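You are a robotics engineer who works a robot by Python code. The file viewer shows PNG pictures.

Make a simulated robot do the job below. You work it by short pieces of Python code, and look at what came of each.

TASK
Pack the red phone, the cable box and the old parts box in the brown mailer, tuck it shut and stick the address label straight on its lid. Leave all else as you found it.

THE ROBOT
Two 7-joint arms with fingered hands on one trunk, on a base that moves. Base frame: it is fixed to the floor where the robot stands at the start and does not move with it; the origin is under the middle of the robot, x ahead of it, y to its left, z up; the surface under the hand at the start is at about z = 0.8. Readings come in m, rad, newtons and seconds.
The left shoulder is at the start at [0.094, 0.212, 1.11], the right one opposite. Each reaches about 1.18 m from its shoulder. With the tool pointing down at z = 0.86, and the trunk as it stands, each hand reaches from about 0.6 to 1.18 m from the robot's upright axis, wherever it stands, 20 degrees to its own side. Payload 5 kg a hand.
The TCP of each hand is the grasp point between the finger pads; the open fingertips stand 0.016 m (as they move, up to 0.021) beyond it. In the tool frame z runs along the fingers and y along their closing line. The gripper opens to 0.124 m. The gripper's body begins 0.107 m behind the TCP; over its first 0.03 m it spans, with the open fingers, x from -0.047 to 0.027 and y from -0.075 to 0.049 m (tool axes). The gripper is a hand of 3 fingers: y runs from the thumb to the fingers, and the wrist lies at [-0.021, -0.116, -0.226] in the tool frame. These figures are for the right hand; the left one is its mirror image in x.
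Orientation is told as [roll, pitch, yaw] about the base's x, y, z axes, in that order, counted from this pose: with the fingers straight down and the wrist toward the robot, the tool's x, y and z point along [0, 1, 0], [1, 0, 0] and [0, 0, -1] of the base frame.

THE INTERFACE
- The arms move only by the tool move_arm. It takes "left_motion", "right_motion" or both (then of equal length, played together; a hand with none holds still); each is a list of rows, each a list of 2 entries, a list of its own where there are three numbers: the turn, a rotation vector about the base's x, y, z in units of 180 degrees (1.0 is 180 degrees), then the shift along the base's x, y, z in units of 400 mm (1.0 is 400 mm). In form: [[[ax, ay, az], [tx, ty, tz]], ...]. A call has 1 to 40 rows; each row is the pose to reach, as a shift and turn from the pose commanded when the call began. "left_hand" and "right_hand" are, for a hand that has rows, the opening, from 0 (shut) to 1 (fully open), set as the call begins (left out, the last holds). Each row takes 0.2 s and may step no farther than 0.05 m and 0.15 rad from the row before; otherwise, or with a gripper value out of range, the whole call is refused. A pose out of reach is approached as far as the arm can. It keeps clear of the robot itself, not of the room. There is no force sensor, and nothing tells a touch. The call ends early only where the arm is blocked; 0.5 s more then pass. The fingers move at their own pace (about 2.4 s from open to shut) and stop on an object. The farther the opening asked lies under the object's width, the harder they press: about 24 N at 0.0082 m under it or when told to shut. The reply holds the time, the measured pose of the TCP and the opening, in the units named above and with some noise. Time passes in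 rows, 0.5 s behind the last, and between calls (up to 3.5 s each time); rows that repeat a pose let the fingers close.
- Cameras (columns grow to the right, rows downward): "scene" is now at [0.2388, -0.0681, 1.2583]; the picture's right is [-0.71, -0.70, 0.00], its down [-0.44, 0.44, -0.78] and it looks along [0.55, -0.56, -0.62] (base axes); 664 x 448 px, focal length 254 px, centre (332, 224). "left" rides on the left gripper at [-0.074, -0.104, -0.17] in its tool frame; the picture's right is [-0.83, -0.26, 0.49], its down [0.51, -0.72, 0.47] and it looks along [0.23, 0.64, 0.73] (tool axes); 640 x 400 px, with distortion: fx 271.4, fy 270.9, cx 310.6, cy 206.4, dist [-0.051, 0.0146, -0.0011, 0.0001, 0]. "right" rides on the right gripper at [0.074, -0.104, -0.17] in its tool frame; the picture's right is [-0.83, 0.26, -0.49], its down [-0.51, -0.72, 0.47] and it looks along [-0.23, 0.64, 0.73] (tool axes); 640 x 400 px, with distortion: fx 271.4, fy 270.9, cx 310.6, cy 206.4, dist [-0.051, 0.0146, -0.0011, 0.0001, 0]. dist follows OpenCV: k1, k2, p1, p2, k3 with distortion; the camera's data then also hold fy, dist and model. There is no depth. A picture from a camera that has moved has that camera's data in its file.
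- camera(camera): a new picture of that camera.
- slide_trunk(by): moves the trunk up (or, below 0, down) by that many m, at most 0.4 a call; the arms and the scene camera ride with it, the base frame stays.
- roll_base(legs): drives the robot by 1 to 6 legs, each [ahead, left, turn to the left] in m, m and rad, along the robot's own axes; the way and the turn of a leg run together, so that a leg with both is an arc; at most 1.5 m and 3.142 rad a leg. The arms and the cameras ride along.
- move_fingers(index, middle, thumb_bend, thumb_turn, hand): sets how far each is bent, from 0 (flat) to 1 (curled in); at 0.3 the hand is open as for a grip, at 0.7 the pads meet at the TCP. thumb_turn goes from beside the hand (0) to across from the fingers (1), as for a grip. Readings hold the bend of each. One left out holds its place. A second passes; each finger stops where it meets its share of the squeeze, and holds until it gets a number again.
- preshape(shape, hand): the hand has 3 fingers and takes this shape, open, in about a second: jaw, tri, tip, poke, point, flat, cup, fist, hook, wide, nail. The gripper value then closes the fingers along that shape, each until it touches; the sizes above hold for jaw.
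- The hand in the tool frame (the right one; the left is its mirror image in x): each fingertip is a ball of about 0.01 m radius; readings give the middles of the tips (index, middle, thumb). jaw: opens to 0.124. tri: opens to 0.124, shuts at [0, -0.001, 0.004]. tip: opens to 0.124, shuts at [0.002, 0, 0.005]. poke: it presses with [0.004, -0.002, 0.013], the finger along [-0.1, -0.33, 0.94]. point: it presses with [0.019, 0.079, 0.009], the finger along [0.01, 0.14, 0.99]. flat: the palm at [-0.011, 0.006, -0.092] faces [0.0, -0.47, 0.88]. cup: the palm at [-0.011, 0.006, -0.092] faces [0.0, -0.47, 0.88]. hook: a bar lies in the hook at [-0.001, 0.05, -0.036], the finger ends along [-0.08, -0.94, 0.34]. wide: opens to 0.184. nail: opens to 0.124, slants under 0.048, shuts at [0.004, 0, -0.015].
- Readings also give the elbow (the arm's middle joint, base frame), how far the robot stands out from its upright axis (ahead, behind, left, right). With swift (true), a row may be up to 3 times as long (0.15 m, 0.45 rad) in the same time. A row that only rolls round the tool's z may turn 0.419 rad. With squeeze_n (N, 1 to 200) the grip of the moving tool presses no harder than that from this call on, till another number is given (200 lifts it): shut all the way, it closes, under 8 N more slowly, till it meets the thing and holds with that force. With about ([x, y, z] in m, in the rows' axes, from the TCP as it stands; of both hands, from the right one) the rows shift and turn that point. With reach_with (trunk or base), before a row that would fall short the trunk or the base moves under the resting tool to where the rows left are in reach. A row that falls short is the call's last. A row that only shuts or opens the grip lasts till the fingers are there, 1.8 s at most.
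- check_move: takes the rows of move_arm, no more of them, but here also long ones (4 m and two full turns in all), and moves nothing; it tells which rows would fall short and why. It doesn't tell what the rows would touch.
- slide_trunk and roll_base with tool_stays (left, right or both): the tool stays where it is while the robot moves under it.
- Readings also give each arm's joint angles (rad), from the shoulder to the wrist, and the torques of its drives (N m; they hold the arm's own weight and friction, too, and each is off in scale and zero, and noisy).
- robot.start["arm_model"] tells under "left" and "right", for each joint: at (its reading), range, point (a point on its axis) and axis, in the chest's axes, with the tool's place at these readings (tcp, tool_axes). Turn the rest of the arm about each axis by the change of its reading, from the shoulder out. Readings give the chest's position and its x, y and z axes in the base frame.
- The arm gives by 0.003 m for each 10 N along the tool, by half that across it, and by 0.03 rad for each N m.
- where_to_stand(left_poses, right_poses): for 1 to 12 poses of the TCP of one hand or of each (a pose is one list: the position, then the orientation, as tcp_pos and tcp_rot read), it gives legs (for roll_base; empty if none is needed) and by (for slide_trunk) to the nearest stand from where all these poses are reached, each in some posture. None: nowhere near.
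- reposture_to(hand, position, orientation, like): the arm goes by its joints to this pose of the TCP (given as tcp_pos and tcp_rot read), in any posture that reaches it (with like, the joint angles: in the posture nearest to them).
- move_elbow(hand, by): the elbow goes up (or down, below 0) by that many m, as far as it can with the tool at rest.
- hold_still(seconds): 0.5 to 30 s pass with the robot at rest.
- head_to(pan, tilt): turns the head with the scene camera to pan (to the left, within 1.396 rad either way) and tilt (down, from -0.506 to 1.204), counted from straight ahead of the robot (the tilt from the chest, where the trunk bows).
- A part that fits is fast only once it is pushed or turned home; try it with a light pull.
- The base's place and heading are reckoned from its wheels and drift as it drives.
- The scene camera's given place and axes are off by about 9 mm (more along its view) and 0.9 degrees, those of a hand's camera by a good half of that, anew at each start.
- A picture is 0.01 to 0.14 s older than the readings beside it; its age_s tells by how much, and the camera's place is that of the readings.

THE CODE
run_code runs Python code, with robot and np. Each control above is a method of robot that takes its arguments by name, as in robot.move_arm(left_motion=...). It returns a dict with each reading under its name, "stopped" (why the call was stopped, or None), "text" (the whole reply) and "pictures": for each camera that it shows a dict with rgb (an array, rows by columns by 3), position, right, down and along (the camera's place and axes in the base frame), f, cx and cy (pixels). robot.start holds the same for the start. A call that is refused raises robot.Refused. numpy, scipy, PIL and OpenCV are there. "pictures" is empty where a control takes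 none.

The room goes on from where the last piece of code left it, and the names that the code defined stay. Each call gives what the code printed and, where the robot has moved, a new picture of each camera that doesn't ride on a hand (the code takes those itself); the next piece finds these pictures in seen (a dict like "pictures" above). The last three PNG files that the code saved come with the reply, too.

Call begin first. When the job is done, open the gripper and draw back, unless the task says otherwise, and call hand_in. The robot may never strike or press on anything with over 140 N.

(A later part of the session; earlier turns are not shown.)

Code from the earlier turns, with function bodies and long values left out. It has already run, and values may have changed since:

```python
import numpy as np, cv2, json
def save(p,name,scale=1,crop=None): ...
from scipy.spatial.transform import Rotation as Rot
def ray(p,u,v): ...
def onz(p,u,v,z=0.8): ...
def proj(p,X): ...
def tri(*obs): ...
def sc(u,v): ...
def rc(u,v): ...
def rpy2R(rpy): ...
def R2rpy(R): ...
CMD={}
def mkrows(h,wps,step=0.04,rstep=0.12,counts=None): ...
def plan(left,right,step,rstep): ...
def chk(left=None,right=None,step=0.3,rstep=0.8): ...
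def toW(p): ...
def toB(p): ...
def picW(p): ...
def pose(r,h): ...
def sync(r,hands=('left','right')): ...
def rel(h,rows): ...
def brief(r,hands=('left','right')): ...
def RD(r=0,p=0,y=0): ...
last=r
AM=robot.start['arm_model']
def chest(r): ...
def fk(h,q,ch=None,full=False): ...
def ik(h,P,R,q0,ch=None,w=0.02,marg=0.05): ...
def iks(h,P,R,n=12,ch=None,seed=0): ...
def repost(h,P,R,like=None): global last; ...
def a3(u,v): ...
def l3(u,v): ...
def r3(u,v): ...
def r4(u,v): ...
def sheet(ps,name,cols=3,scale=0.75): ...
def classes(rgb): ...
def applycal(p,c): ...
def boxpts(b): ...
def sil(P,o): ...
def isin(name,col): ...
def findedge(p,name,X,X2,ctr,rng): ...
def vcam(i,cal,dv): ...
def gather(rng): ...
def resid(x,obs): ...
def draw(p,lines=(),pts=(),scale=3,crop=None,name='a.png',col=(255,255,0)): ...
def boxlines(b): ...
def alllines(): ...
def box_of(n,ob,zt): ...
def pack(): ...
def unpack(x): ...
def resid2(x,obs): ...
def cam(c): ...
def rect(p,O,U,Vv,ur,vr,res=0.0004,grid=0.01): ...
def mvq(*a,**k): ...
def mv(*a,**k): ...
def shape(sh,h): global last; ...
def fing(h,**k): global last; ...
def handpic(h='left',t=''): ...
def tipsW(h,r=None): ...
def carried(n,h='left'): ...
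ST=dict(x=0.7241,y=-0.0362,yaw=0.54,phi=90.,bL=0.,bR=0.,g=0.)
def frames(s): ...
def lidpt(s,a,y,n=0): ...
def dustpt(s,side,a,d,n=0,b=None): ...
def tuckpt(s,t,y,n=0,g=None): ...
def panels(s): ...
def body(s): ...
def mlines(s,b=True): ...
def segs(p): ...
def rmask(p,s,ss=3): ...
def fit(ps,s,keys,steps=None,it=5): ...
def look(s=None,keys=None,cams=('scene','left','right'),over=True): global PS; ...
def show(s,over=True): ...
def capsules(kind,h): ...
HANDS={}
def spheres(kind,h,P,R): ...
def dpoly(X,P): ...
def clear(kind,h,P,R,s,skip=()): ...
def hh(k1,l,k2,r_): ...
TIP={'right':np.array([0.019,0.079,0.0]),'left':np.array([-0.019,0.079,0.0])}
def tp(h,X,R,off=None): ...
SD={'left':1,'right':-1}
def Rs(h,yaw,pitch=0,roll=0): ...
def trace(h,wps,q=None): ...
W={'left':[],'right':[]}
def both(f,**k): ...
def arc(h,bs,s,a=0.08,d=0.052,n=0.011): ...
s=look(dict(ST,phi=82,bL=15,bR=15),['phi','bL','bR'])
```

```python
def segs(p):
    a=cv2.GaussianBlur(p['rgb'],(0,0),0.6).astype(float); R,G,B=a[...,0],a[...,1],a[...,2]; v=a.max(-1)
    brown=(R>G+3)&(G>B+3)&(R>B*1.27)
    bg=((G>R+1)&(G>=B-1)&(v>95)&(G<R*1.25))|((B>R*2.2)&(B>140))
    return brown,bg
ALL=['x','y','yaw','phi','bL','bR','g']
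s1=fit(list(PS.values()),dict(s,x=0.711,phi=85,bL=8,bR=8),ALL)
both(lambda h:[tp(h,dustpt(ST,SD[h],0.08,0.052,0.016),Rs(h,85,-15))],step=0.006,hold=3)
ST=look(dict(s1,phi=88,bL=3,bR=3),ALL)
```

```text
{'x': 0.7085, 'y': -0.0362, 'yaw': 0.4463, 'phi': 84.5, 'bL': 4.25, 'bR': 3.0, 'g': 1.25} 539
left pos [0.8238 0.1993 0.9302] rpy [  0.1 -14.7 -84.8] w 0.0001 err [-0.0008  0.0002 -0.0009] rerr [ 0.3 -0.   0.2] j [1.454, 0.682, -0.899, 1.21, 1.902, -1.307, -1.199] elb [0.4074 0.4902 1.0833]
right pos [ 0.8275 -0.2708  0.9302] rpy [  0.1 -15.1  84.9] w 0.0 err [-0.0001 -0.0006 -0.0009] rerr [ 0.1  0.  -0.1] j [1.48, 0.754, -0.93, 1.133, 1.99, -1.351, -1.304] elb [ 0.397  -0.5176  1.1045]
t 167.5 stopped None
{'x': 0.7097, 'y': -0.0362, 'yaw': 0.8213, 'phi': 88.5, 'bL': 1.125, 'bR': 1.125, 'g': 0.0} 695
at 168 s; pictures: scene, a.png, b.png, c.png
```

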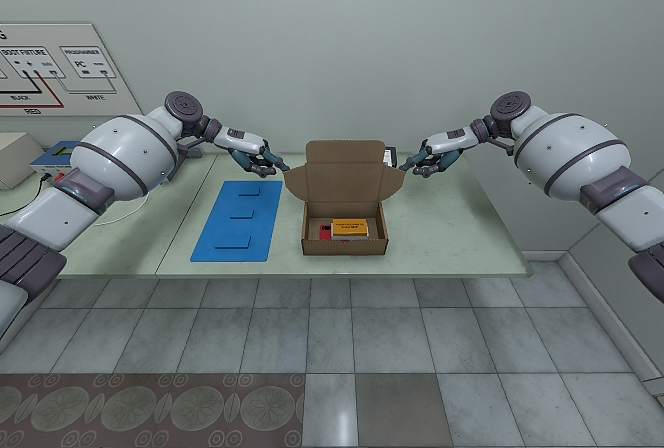

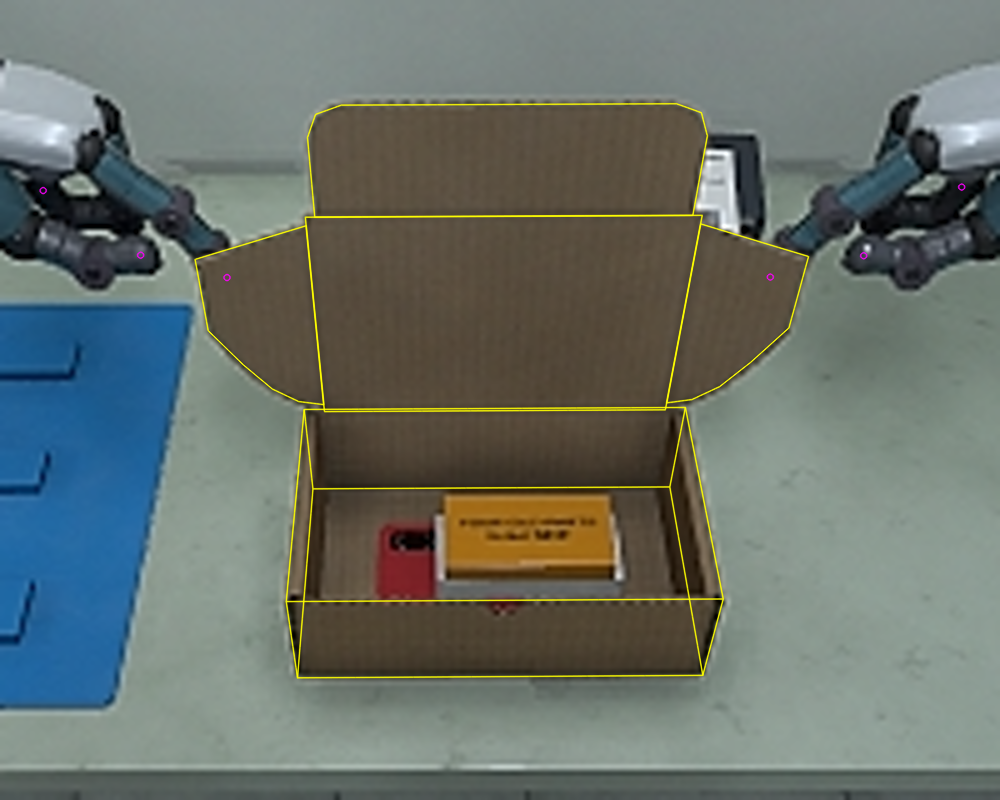

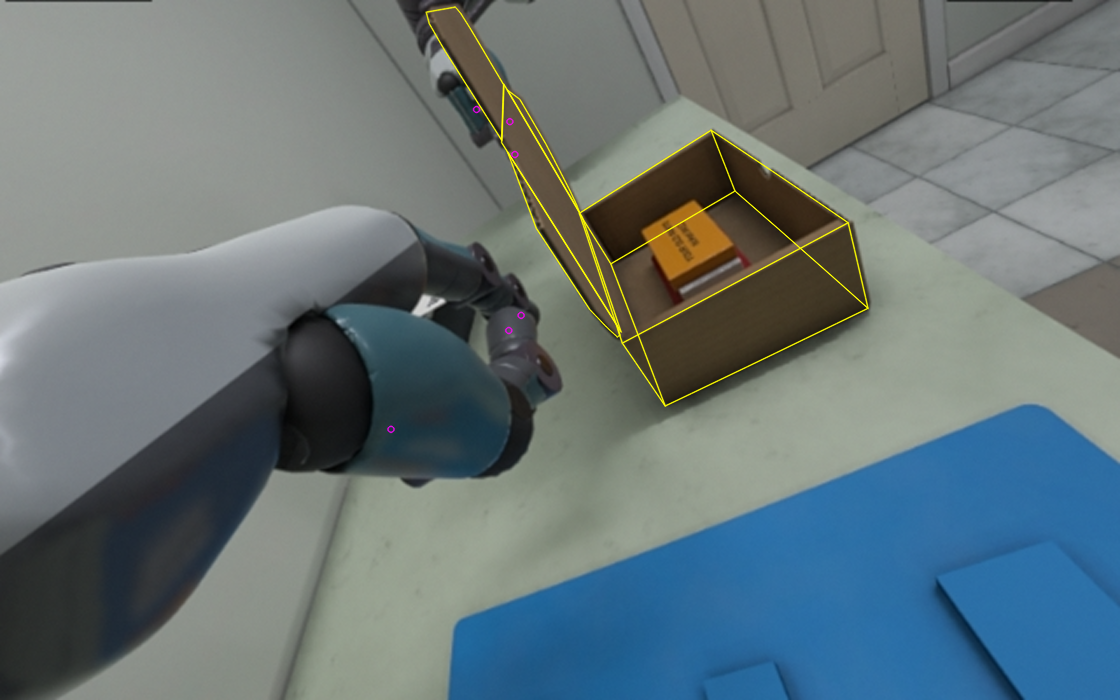

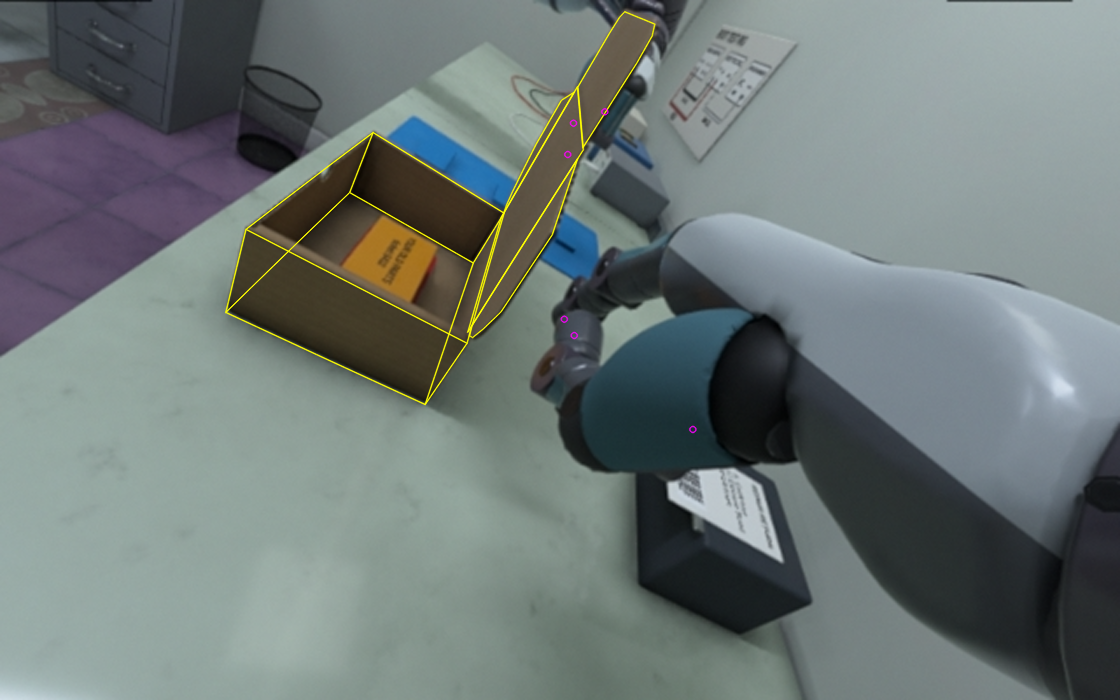

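```python
def chain(pts,rs,n): return [(pts[i],pts[i+1],rs[i],n+str(i)) for i in range(len(pts)-1)]
HANDS['wide']=chain([(0.005,-0.037,-0.118),(0,-0.056,-0.062),(0,-0.085,-0.028),(0,-0.086,-0.006)],[0.019,0.012,0.0105],'th')+chain([(0.019,0.038,-0.092),(0.012,0.075,-0.048),(0.009,0.085,-0.02),(0.0075,0.0845,-0.005)],[0.012,0.0105,0.0095],'idx')+chain([(-0.013,0.04,-0.095),(-0.015,0.09,-0.058),(-0.016,0.094,-0.02),(-0.0165,0.085,-0.004)],[0.012,0.0105,0.0095],'mid')
def mpt(s,x,y,z):
    C,ex,ey,ez,*_=frames(s); return C+x*ex+y*ey+z*ez
def holdpose(h,s,a=68,y=0.098,z=0.038): return (mpt(s,0,SD[h]*y,z),Rot.from_euler('z',s['yaw'],degrees=True).as_matrix()@RD(-SD[h]*a,0,0))
for a in (55,65,75):
    P,R=holdpose('left',ST,a); print(a,clear('wide','left',P,R,ST)); trace('left',[(P,R)])
    P,R=holdpose('right',ST,a); trace('right',[(P,R)])
```

```text
55 {'lid': (4, 'idx1'), 'L': (-4, 'idx0'), 'wB': (-5, 'idx1'), 'wL': (-5, 'idx1'), 'wF': (-4, 'th1'), 'table': (17, 'mid2')}
left [ 0.6   0.3  -0.16  1.83  0.95 -1.01  0.52] marg 0.68 0.0 0.0
right [ 0.64  0.6  -0.29  1.79  1.21 -0.83  0.54] marg 0.72 0.0 0.0
65 {'lid': (9, 'idx1'), 'L': (5, 'idx0'), 'wB': (-5, 'idx1'), 'wL': (-5, 'idx1'), 'wF': (-2, 'th1'), 'table': (15, 'mid2')}
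left [ 0.6   0.42 -0.26  1.77  1.22 -0.79  0.52] marg 0.74 0.0 0.0
right [ 1.23  1.02 -1.33  1.72  2.7  -0.14 -0.35] marg 0.16 0.0 0.0
75 {'lid': (13, 'idx1'), 'L': (14, 'idx1'), 'wB': (-3, 'idx1'), 'wL': (-3, 'idx1'), 'wF': (-1, 'th2'), 'table': (14, 'mid2')}
left [ 1.    0.86 -1.07  1.7   2.63 -0.14 -0.32] marg 0.23 0.0 0.0
right [ 0.96  0.94 -1.    1.65  2.73 -0.3  -0.41] marg 0.13 0.0 0.0
at 168 s; pictures: none, as the robot has not moved
```

```python
midc=chain([(-0.013,0.04,-0.095),(-0.014,0.044,-0.036),(-0.014,0.008,-0.03),(-0.013,-0.004,-0.051)],[0.012,0.011,0.01],'mid')
HANDS['poke']=chain([(0.019,0.038,-0.092),(0.011,0.026,-0.036),(0.006,0.014,-0.009),(0.004,0.004,0.005)],[0.012,0.0105,0.0095],'idx')+midc+chain([(0.005,-0.037,-0.118),(0.015,-0.048,-0.055),(0.019,-0.014,-0.022),(0.019,-0.001,-0.043)],[0.019,0.013,0.011],'th')
POKE={'right':np.array([0.004,0.0044,0.005]),'left':np.array([-0.004,0.0044,0.005])}
def jac(h,q,pt):
    P,R,pts=fk(h,q,full=True); J=np.zeros((3,7)); off=R.T@(pt-P)
    for i in range(7):
        d=np.array(q,float); d[i]+=1e-5; P2,R2=fk(h,d); J[:,i]=(P2+R2@off-pt)/1e-5
    return J
def tq(h,n=4):
    global last
    T=[]
    for i in range(n): last=robot.hold_still(seconds=0.5); T.append(last[h+'_joint torques'])
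    return np.mean(T,0)
def force(h,t0,pt):
    t=tq(h); J=jac(h,last[h+'_joint angles'],np.array(pt)); F=np.linalg.lstsq(J.T,t-t0,rcond=None)[0]; print('dtau',(t-t0).round(1),'F',F.round(1)); return F
HL=tp('left',mpt(ST,0.002,0.012,0.0555),Rs('left',65,-19),POKE['left'])
print(clear('poke','left',*HL,ST),clear('poke','left',*HL,dict(ST,phi=75)))
for b in (0,45,90,120):
    s=dict(ST,bR=b); w=arc('right',[b],s)[0]; print(b,hh('poke',HL,'point',w),clear('poke','left',*HL,s))
trace('left',[HL])
mv(left=[tp('left',[0.80,0.22,1.0],Rs('left',80,-15)),tp('left',[0.71,0.20,1.0],Rs('left',65,-19))],quiet=True)
shape('poke','left')
mv(left=[(HL[0]+[0,0.1,0.09],HL[1]),(HL[0]+[0,0,0.05],HL[1]),(HL[0]+[0,0,0.006],HL[1])],step=0.02); print(last['left_fingertips'])
t0=tq('left'); print(t0)
s=look(ST)
```

```text
{'wF': (25, 'th0')} {'lid': (6, 'palm'), 'wF': (25, 'th0')}
0 (148, 'mid0', 'idx2') {'wF': (25, 'th0')}
45 (132, 'mid0', 'idx2') {'wF': (25, 'th0')}
90 (100, 'mid0', 'idx2') {'wF': (25, 'th0')}
120 (74, 'mid0', 'idx2') {'wF': (25, 'th0')}
left [ 1.09  0.59 -0.83  1.77  1.23 -0.87 -0.42] marg 0.74 0.0 0.0
left pos [ 0.7117 -0.0173  0.8647] rpy [  0.3 -18.9 -65. ] w 0.0001 err [-0.0011 -0.0002 -0.0001] rerr [ 0.2 -0.2  0.1] j [1.265, 0.689, -1.072, 1.784, 1.3, -0.712, -0.328] elb [0.3612 0.4898 1.0178]
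t 175.8 stopped None
[[-0.0044, 0.0014, 0.0037], [0.0124, -0.0041, -0.0573], [-0.0087, -0.0037, -0.0492]]
[30.6925  8.3525 16.48   12.1125  0.82    1.755   0.4075]
at 178 s; pictures: scene, a.png, b.png, c.png
```

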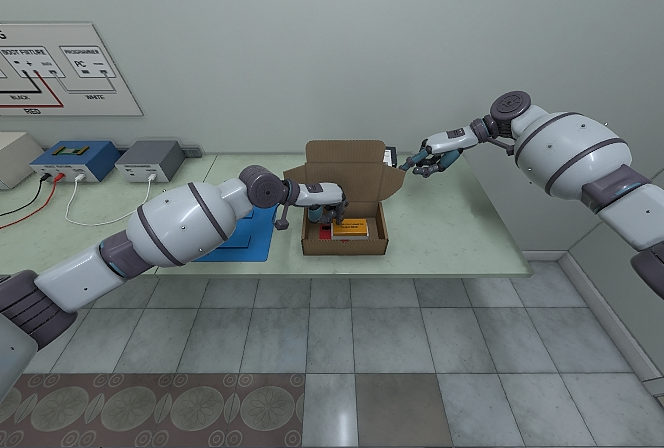

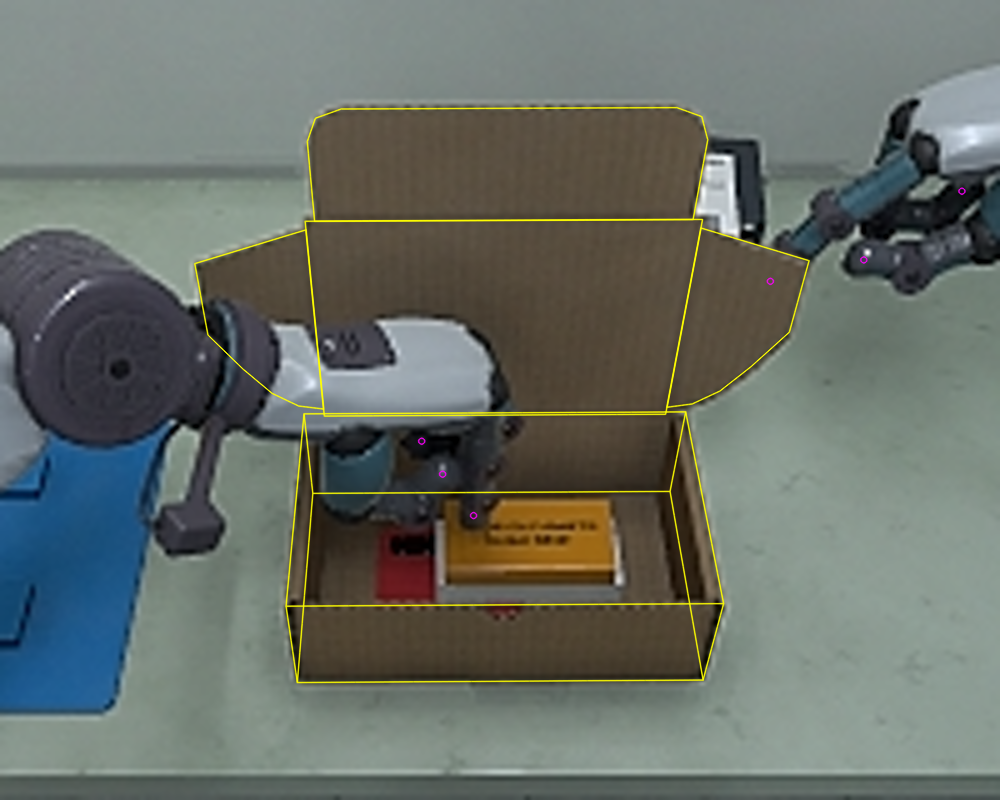

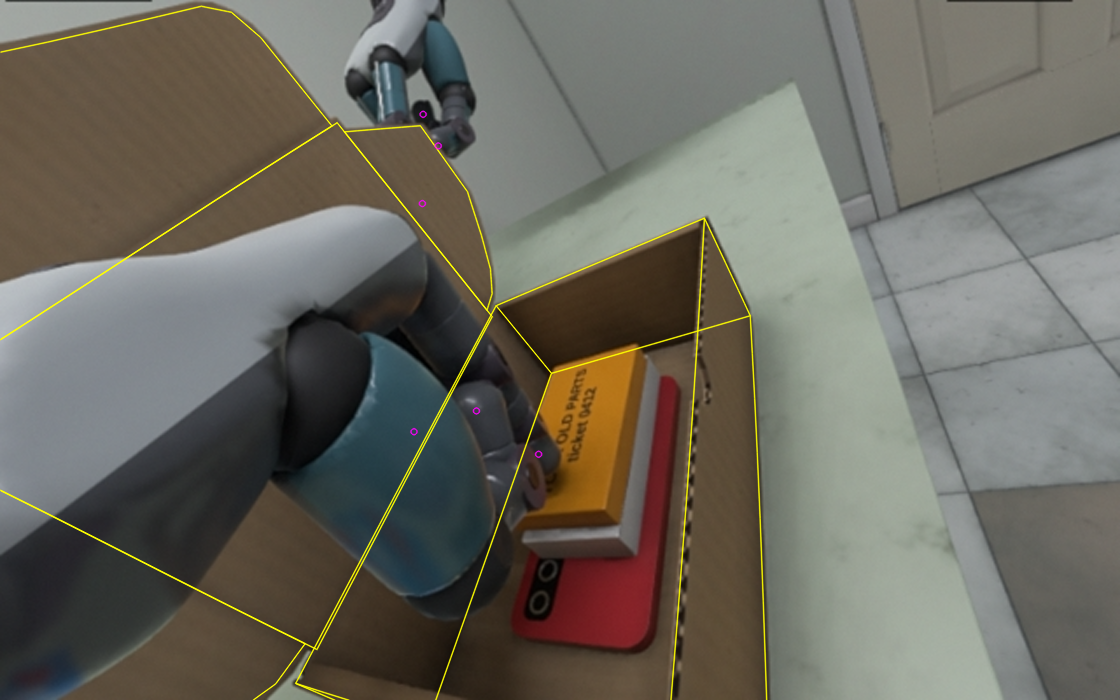

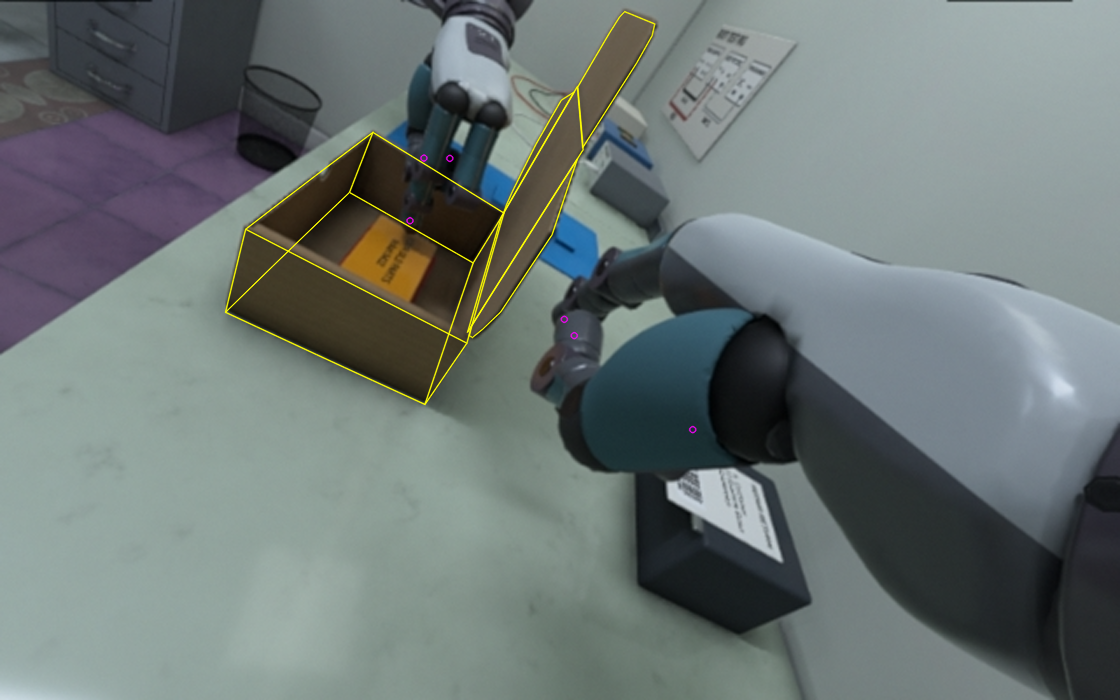

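```python
HL=(HL[0]+[-0.002,-0.014,0],HL[1])
mv(left=(HL[0]+[0,0,0.008],HL[1]),quiet=True); mv(left=(HL[0]+[0,0,0.004],HL[1]),quiet=True); t0=tq('left')
for dz in (0,-0.003,-0.006,-0.008):
    mv(left=(HL[0]+[0,0,dz],HL[1]),step=0.002); print(last['left_fingertips'][0],tipsW('left')[0])
    F=force('left',t0,tipsW('left')[0])
    if F[2]<-13: break
```

```text
left pos [ 0.7104 -0.0307  0.8589] rpy [  0.3 -18.9 -65. ] w 0.0001 err [-0.0003  0.0005  0.0001] rerr [ 0.2 -0.2  0.1] j [1.26, 0.665, -1.079, 1.775, 1.267, -0.709, -0.305] elb [0.3666 0.4796 1.0131]
t 182.3 stopped None
[-0.0044, 0.0014, 0.0037] [ 0.7075 -0.0348  0.8558]
dtau [ 0.2  0.4  0.2 -0.2 -0.1 -0.1 -0.1] F [0.1 0.5 0.2]
left pos [ 0.7113 -0.0315  0.8551] rpy [  0.3 -18.9 -65. ] w 0.0001 err [ 0.0006 -0.0003 -0.0007] rerr [ 0.2 -0.2  0.1] j [1.257, 0.663, -1.08, 1.773, 1.267, -0.707, -0.311] elb [0.3676 0.4776 1.0132]
t 185.2 stopped None
[-0.0044, 0.0014, 0.0037] [ 0.7084 -0.0356  0.852 ]
dtau [-0.2  0.5 -0.5 -0.5 -0.2 -0.2  0. ] F [ 0.2  0.4 -0.8]
left pos [ 0.7114 -0.0317  0.8553] rpy [  0.2 -19.1 -65. ] w 0.0001 err [ 0.0006 -0.0005  0.0025] rerr [-0.1 -0.2  0.1] j [1.255, 0.663, -1.079, 1.772, 1.269, -0.703, -0.314] elb [0.3655 0.4806 1.0106]
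t 188.1 stopped None
[-0.0039, 0.0019, 0.0041] [ 0.7092 -0.0362  0.852 ]
dtau [-2.8  1.4 -2.5 -2.1 -0.5 -1.2 -0.2] F [ 0.3  0.9 -4.8]
left pos [ 0.7111 -0.0317  0.8548] rpy [  0.2 -19.2 -65. ] w 0.0001 err [ 0.0003 -0.0005  0.004 ] rerr [-0.1 -0.2  0.1] j [1.253, 0.663, -1.079, 1.772, 1.271, -0.702, -0.316] elb [0.3655 0.4806 1.0106]
t 190.5 stopped None
[-0.0039, 0.0005, 0.0046] [ 0.7084 -0.0351  0.8506]
dtau [-5.7  2.  -4.8 -3.  -0.6 -1.9 -0.2] F [-1.2  1.5 -7.7]
at 193 s; pictures: scene
```

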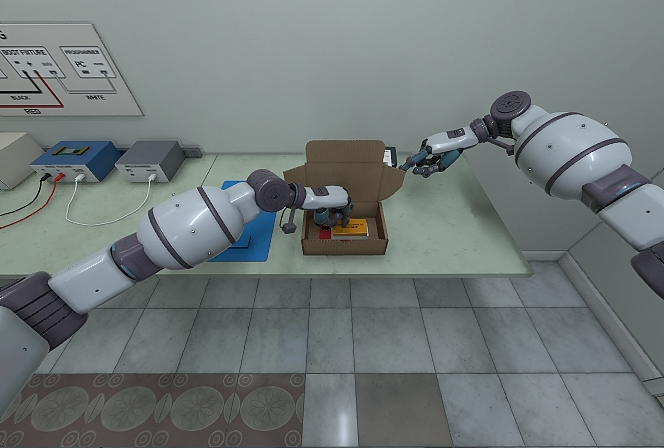

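```python
mv(left=(HL[0]+[0,0,-0.013],HL[1]),step=0.002); F=force('left',t0,tipsW('left')[0])
mv(right=tp('right',dustpt(ST,-1,0.078,0.053,0.016),Rs('right',90,-15)),step=0.01,quiet=True)
def arc(h,bs,s,a=0.078,d=0.053,n=0.011): return [tp(h,dustpt(s,SD[h],a,d,n,b=b),Rs(h,90-0.3*b,-15)) for b in bs]
mv(right=arc('right',(0,10,20,30,40),ST),step=0.005,hold=1)
s=look(dict(ST,phi=78,bR=20),['x','y','yaw','phi','bR'])
```

```text
left pos [ 0.7126 -0.0326  0.8559] rpy [  0.2 -19.5 -64.9] w 0.0001 err [ 0.0018 -0.0014  0.0101] rerr [-0.4 -0.4  0.1] j [1.262, 0.665, -1.089, 1.768, 1.276, -0.688, -0.316] elb [0.3651 0.4801 1.011 ]
t 193.5 stopped None
dtau [-8.8  3.9 -8.8 -5.4 -1.  -3.3 -0.4] F [ -1.3   3.  -13.4]
right pos [ 0.7609 -0.2677  0.9283] rpy [  0.1 -15.   77.8] w 0.119 err [ 0.0005 -0.001  -0.0001] rerr [-0.   0.1 -0.2] j [1.363, 0.935, -0.932, 1.468, 1.984, -1.136, -1.108] elb [ 0.3265 -0.5812  1.104 ]
t 200.4 stopped None
{'x': 0.7065, 'y': -0.0357, 'yaw': -0.0225, 'phi': 81.5, 'bL': 1.125, 'bR': 26.875, 'g': 0.0} 996
at 200 s; pictures: scene, a.png, b.png, c.png
```

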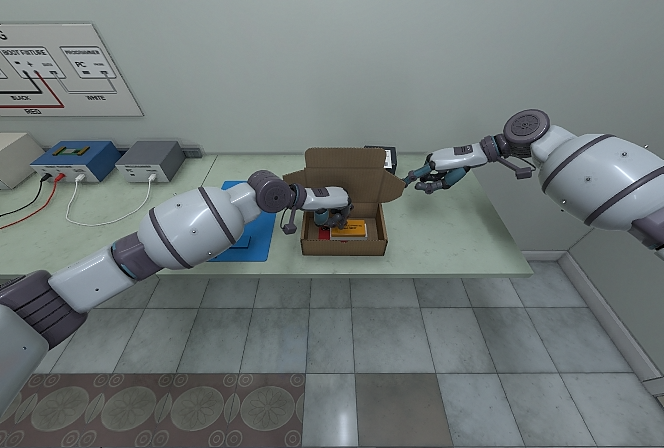

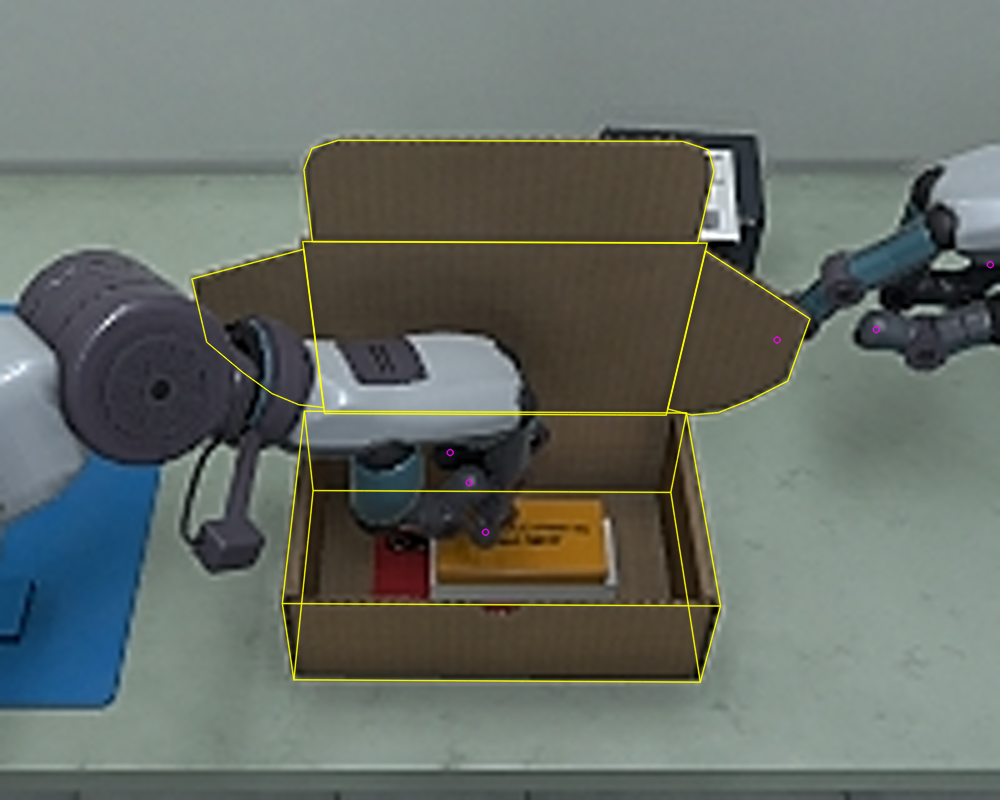

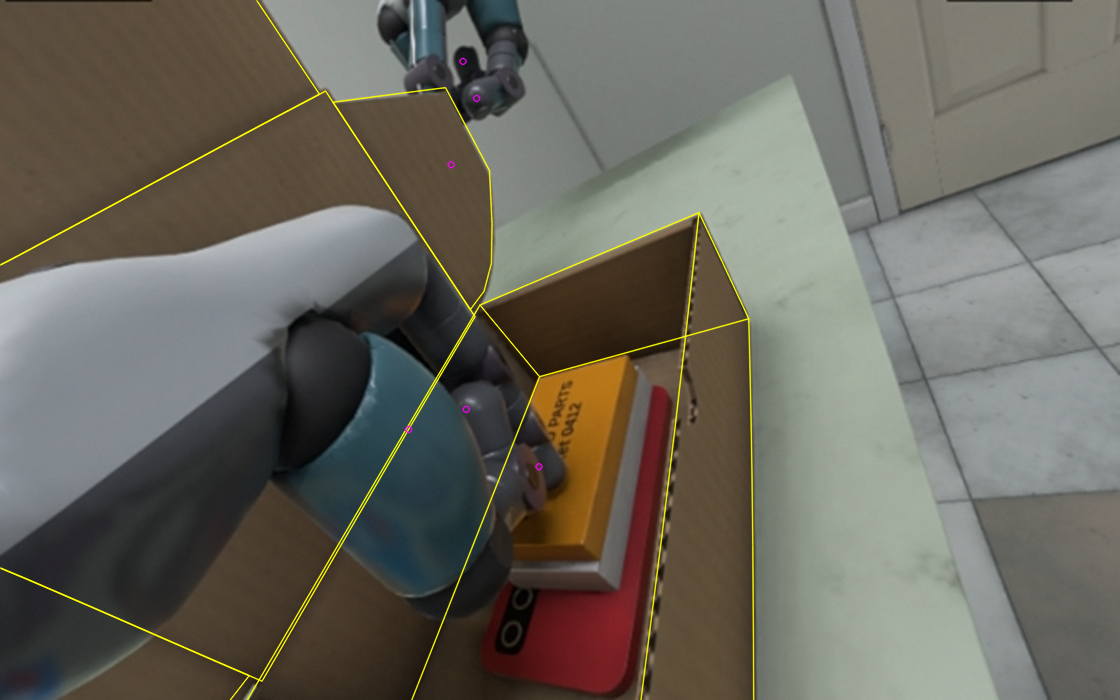

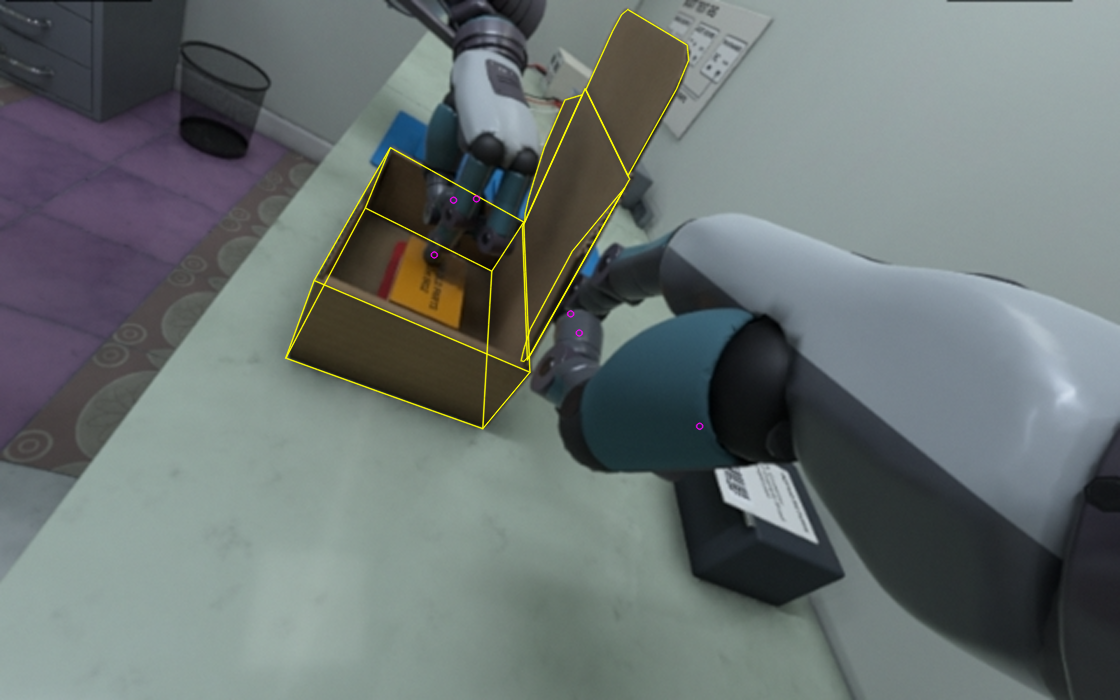

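```python
ST=dict(s)
mv(right=arc('right',(35,45,55,65,75,85,92),dict(ST,phi=83)),step=0.005,hold=1)
s=look(dict(ST,phi=83,bR=90),['x','y','yaw','phi','bR'])
t1=tq('right')
```

```text
right pos [ 0.6995 -0.2265  0.9229] rpy [ -0.2 -15.1  62.5] w 0.0001 err [ 0.0006 -0.0002  0.0009] rerr [ 0.  -0.3  0.1] j [1.269, 1.091, -0.979, 1.826, 1.751, -0.784, -0.66] elb [ 0.2682 -0.6228  1.1198]
t 204.9 stopped None
{'x': 0.7075, 'y': -0.0357, 'yaw': -0.3037, 'phi': 82.5, 'bL': 1.125, 'bR': 90.0, 'g': 0.0} 1084
at 207 s; pictures: scene, a.png, b.png, c.png
```

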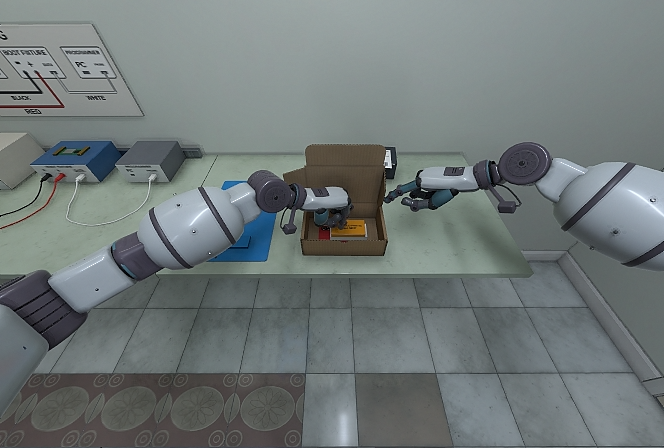

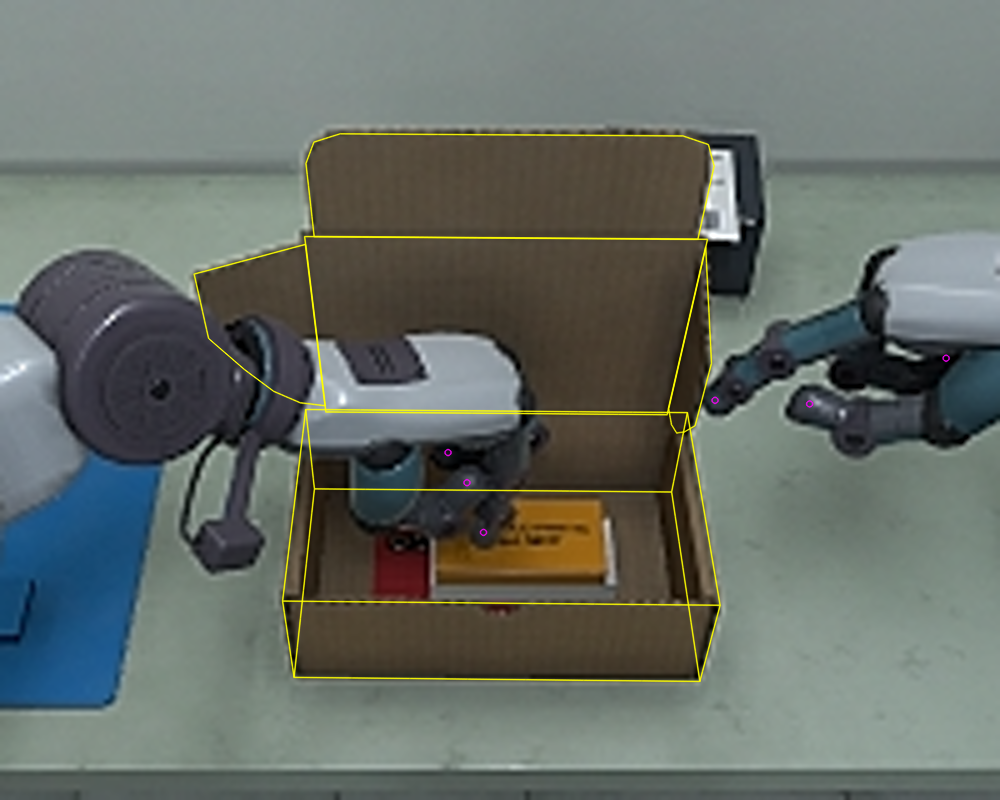

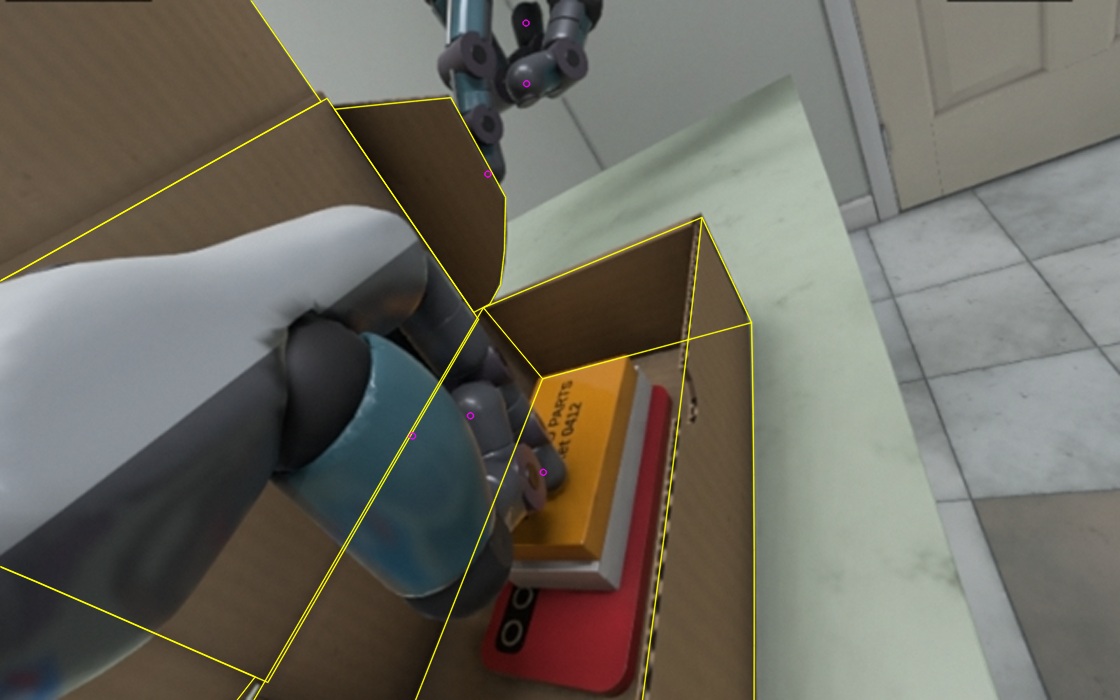

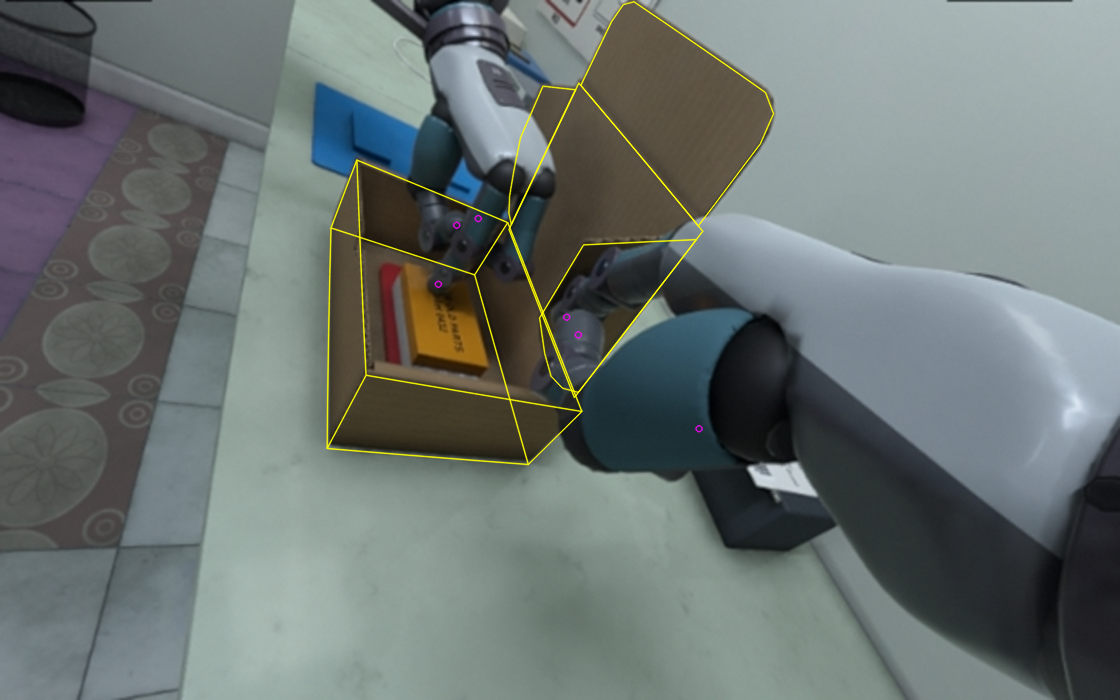

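```python
ST=dict(s)
mv(right=arc('right',(85,75,65,55,45,35),dict(ST,phi=83)),step=0.006,hold=3)
s=look(dict(ST,phi=85,bR=60),['x','y','yaw','phi','bR'])
robot.hold_still(seconds=10)
s=look(s,['phi','bR'])
```

```text
right pos [ 0.7536 -0.2694  0.9256] rpy [  0.2 -15.1  79.6] w 0.1189 err [-0.0006 -0.0003 -0.0003] rerr [0.2 0.2 0.2] j [1.356, 0.937, -0.925, 1.463, 2.002, -1.164, -1.141] elb [ 0.3293 -0.5814  1.0998]
t 211.2 stopped None
{'x': 0.708, 'y': -0.0369, 'yaw': -0.0225, 'phi': 87.0, 'bL': 1.125, 'bR': 65.625, 'g': 0.0} 1067
{'x': 0.708, 'y': -0.0369, 'yaw': -0.0225, 'phi': 87.0, 'bL': 1.125, 'bR': 65.625, 'g': 0.0} 1124
at 221 s; pictures: scene, a.png, b.png, c.png
```

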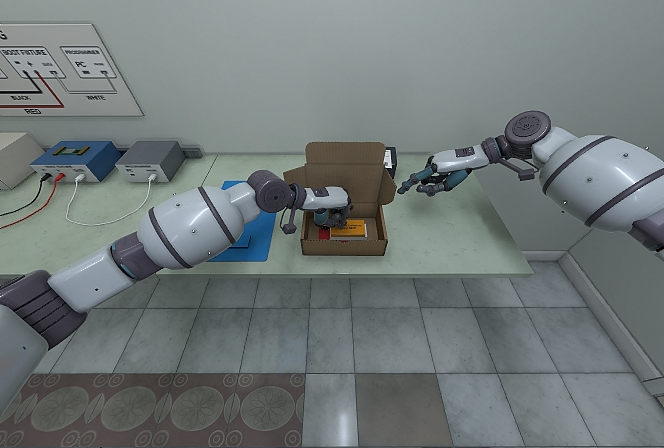

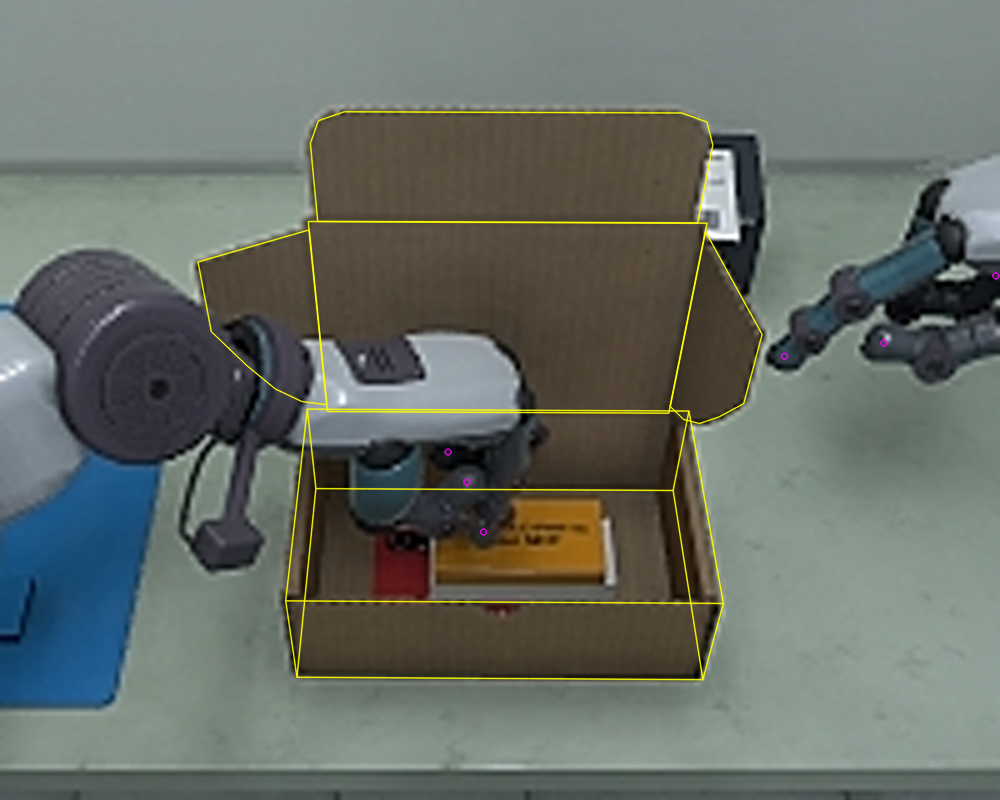

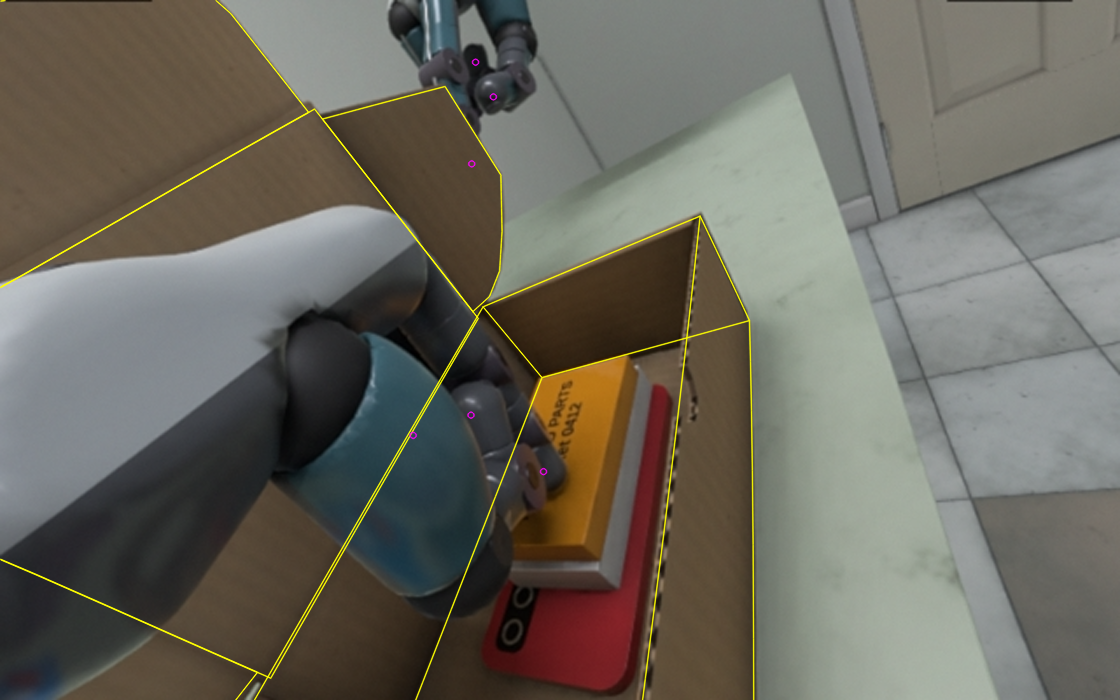

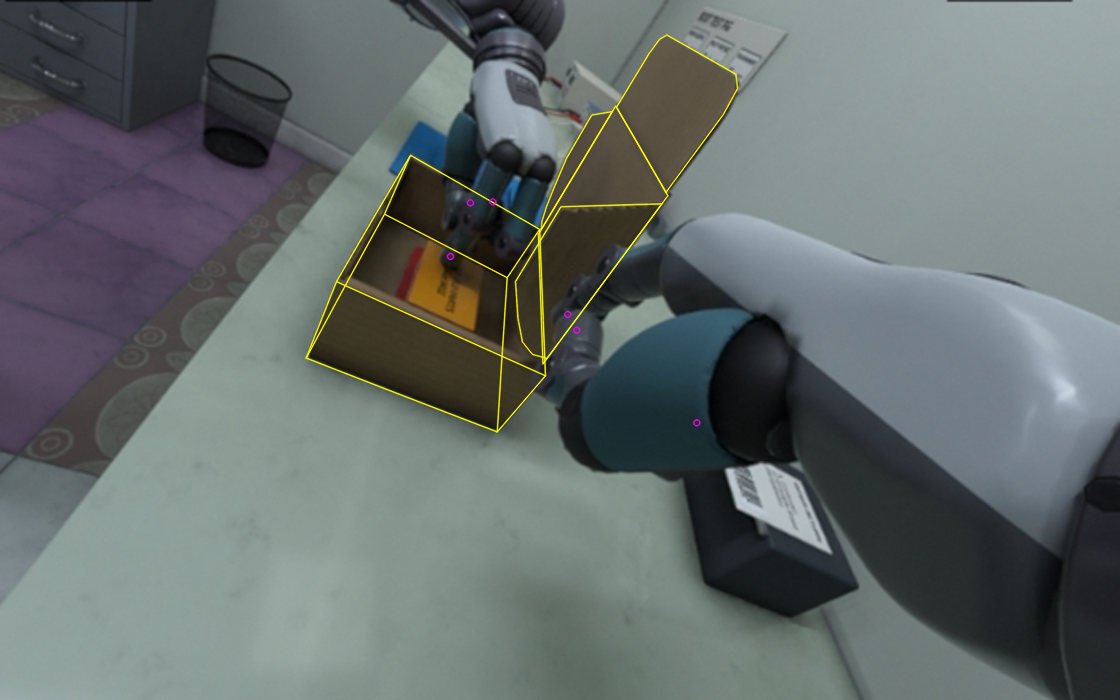

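```python
ST=dict(s); ST.update(x=0.7075,y=-0.0362,yaw=-0.1)
mv(left=[(HL[0]+[0,0,0.005],HL[1])],step=0.005,quiet=True)
mv(left=[(HL[0]+[-0.005,0,0.05],HL[1]),(HL[0]+[-0.02,0.12,0.11],HL[1]),([0.69,0.27,1.0],Rs('left',65,-15))],quiet=True)
for yw in (65,50,40):
    HR=tp('right',mpt(ST,0.002,-0.012,0.052),Rs('right',yw,-19),POKE['right'])
    print(yw,[clear('poke','right',HR[0]+[0,0,dz],HR[1],ST) for dz in(0,0.05,0.1)],clear('poke','right',*HR,dict(ST,phi=80)))
    trace('right',[HR])
```

```text
65 [{'R': (14, 'wrist'), 'wF': (22, 'th0')}, {'lid': (25, 'palm'), 'T': (25, 'palm')}, {'lid': (25, 'mid0'), 'T': (22, 'palm')}] {'lid': (16, 'palm'), 'R': (4, 'wrist'), 'wF': (22, 'th0')}
right [ 1.17  0.78 -0.96  1.79  1.42 -0.74 -0.49] marg 0.72 0.0 0.0
50 [{'wF': (11, 'th0')}, {'lid': (24, 'mid0')}, {'lid': (22, 'mid0'), 'T': (23, 'mid0')}] {'lid': (20, 'palm'), 'wF': (11, 'th0')}
right [ 0.91  0.66 -0.66  1.91  0.95 -0.87 -0.14] marg 0.6 0.0 0.0
40 [{'wF': (6, 'th0')}, {'lid': (24, 'mid0')}, {'lid': (21, 'mid0'), 'T': (23, 'mid0')}] {'lid': (22, 'mid0'), 'wF': (6, 'th0')}
right [ 0.78  0.52 -0.5   1.98  0.69 -1.   -0.01] marg 0.54 0.0 0.0
at 225 s; pictures: scene
```

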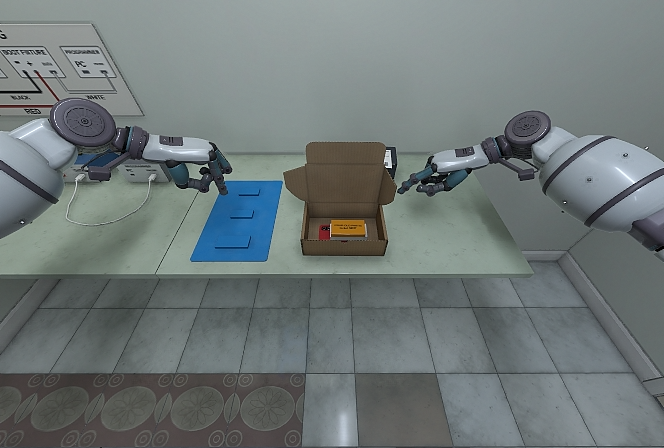

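```python
HR=tp('right',mpt(ST,0.002,-0.012,0.052),Rs('right',55,-19),POKE['right'])
P,R=CMD['right']
mv(right=[(P+[0,-0.04,0.02],R),([0.64,-0.29,0.99],HR[1])],quiet=True)
shape('poke','right'); shape('point','left')
mv(right=[(HR[0]+[-0.05,-0.05,0.12],HR[1]),(HR[0]+[-0.005,0,0.07],HR[1]),(HR[0]+[0,0,0.007],HR[1])],step=0.025); print(last['right_fingertips'])
mv(left=[tp('left',dustpt(ST,1,0.11,0.11,0.035),Rs('left',90,-15)),tp('left',dustpt(ST,1,0.078,0.053,0.03),Rs('left',90,-15)),tp('left',dustpt(ST,1,0.078,0.053,0.017),Rs('left',90,-15))],step=0.03,hold=1)
t0=tq('right')
s=look(ST,['x','y','yaw','phi'])
```

```text
right pos [ 0.7092 -0.056   0.8615] rpy [  0.2 -19.1  54.9] w 0.0 err [-0.0003 -0.0008 -0.0008] rerr [ 0.2  0.1 -0.1] j [1.239, 0.841, -1.087, 1.881, 1.141, -0.616, -0.075] elb [ 0.3291 -0.5482  1.0443]
t 234.1 stopped None
[[0.005, 0.0014, 0.0048], [-0.0132, -0.0043, -0.0557], [0.0084, -0.0044, -0.0505]]
left pos [0.8129 0.1984 0.9284] rpy [  0.2 -15.  -90. ] w 0.0001 err [ 0.0007  0.0001 -0.0014] rerr [ 0.  -0.2  0.1] j [1.464, 0.682, -0.918, 1.201, 1.937, -1.363, -1.269] elb [0.4087 0.4876 1.0876]
t 236.6 stopped None
{'x': 0.7075, 'y': -0.0357, 'yaw': -0.1, 'phi': 87.0, 'bL': 1.125, 'bR': 65.625, 'g': 0.0} 836
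at 239 s; pictures: scene, a.png, b.png, c.png
```

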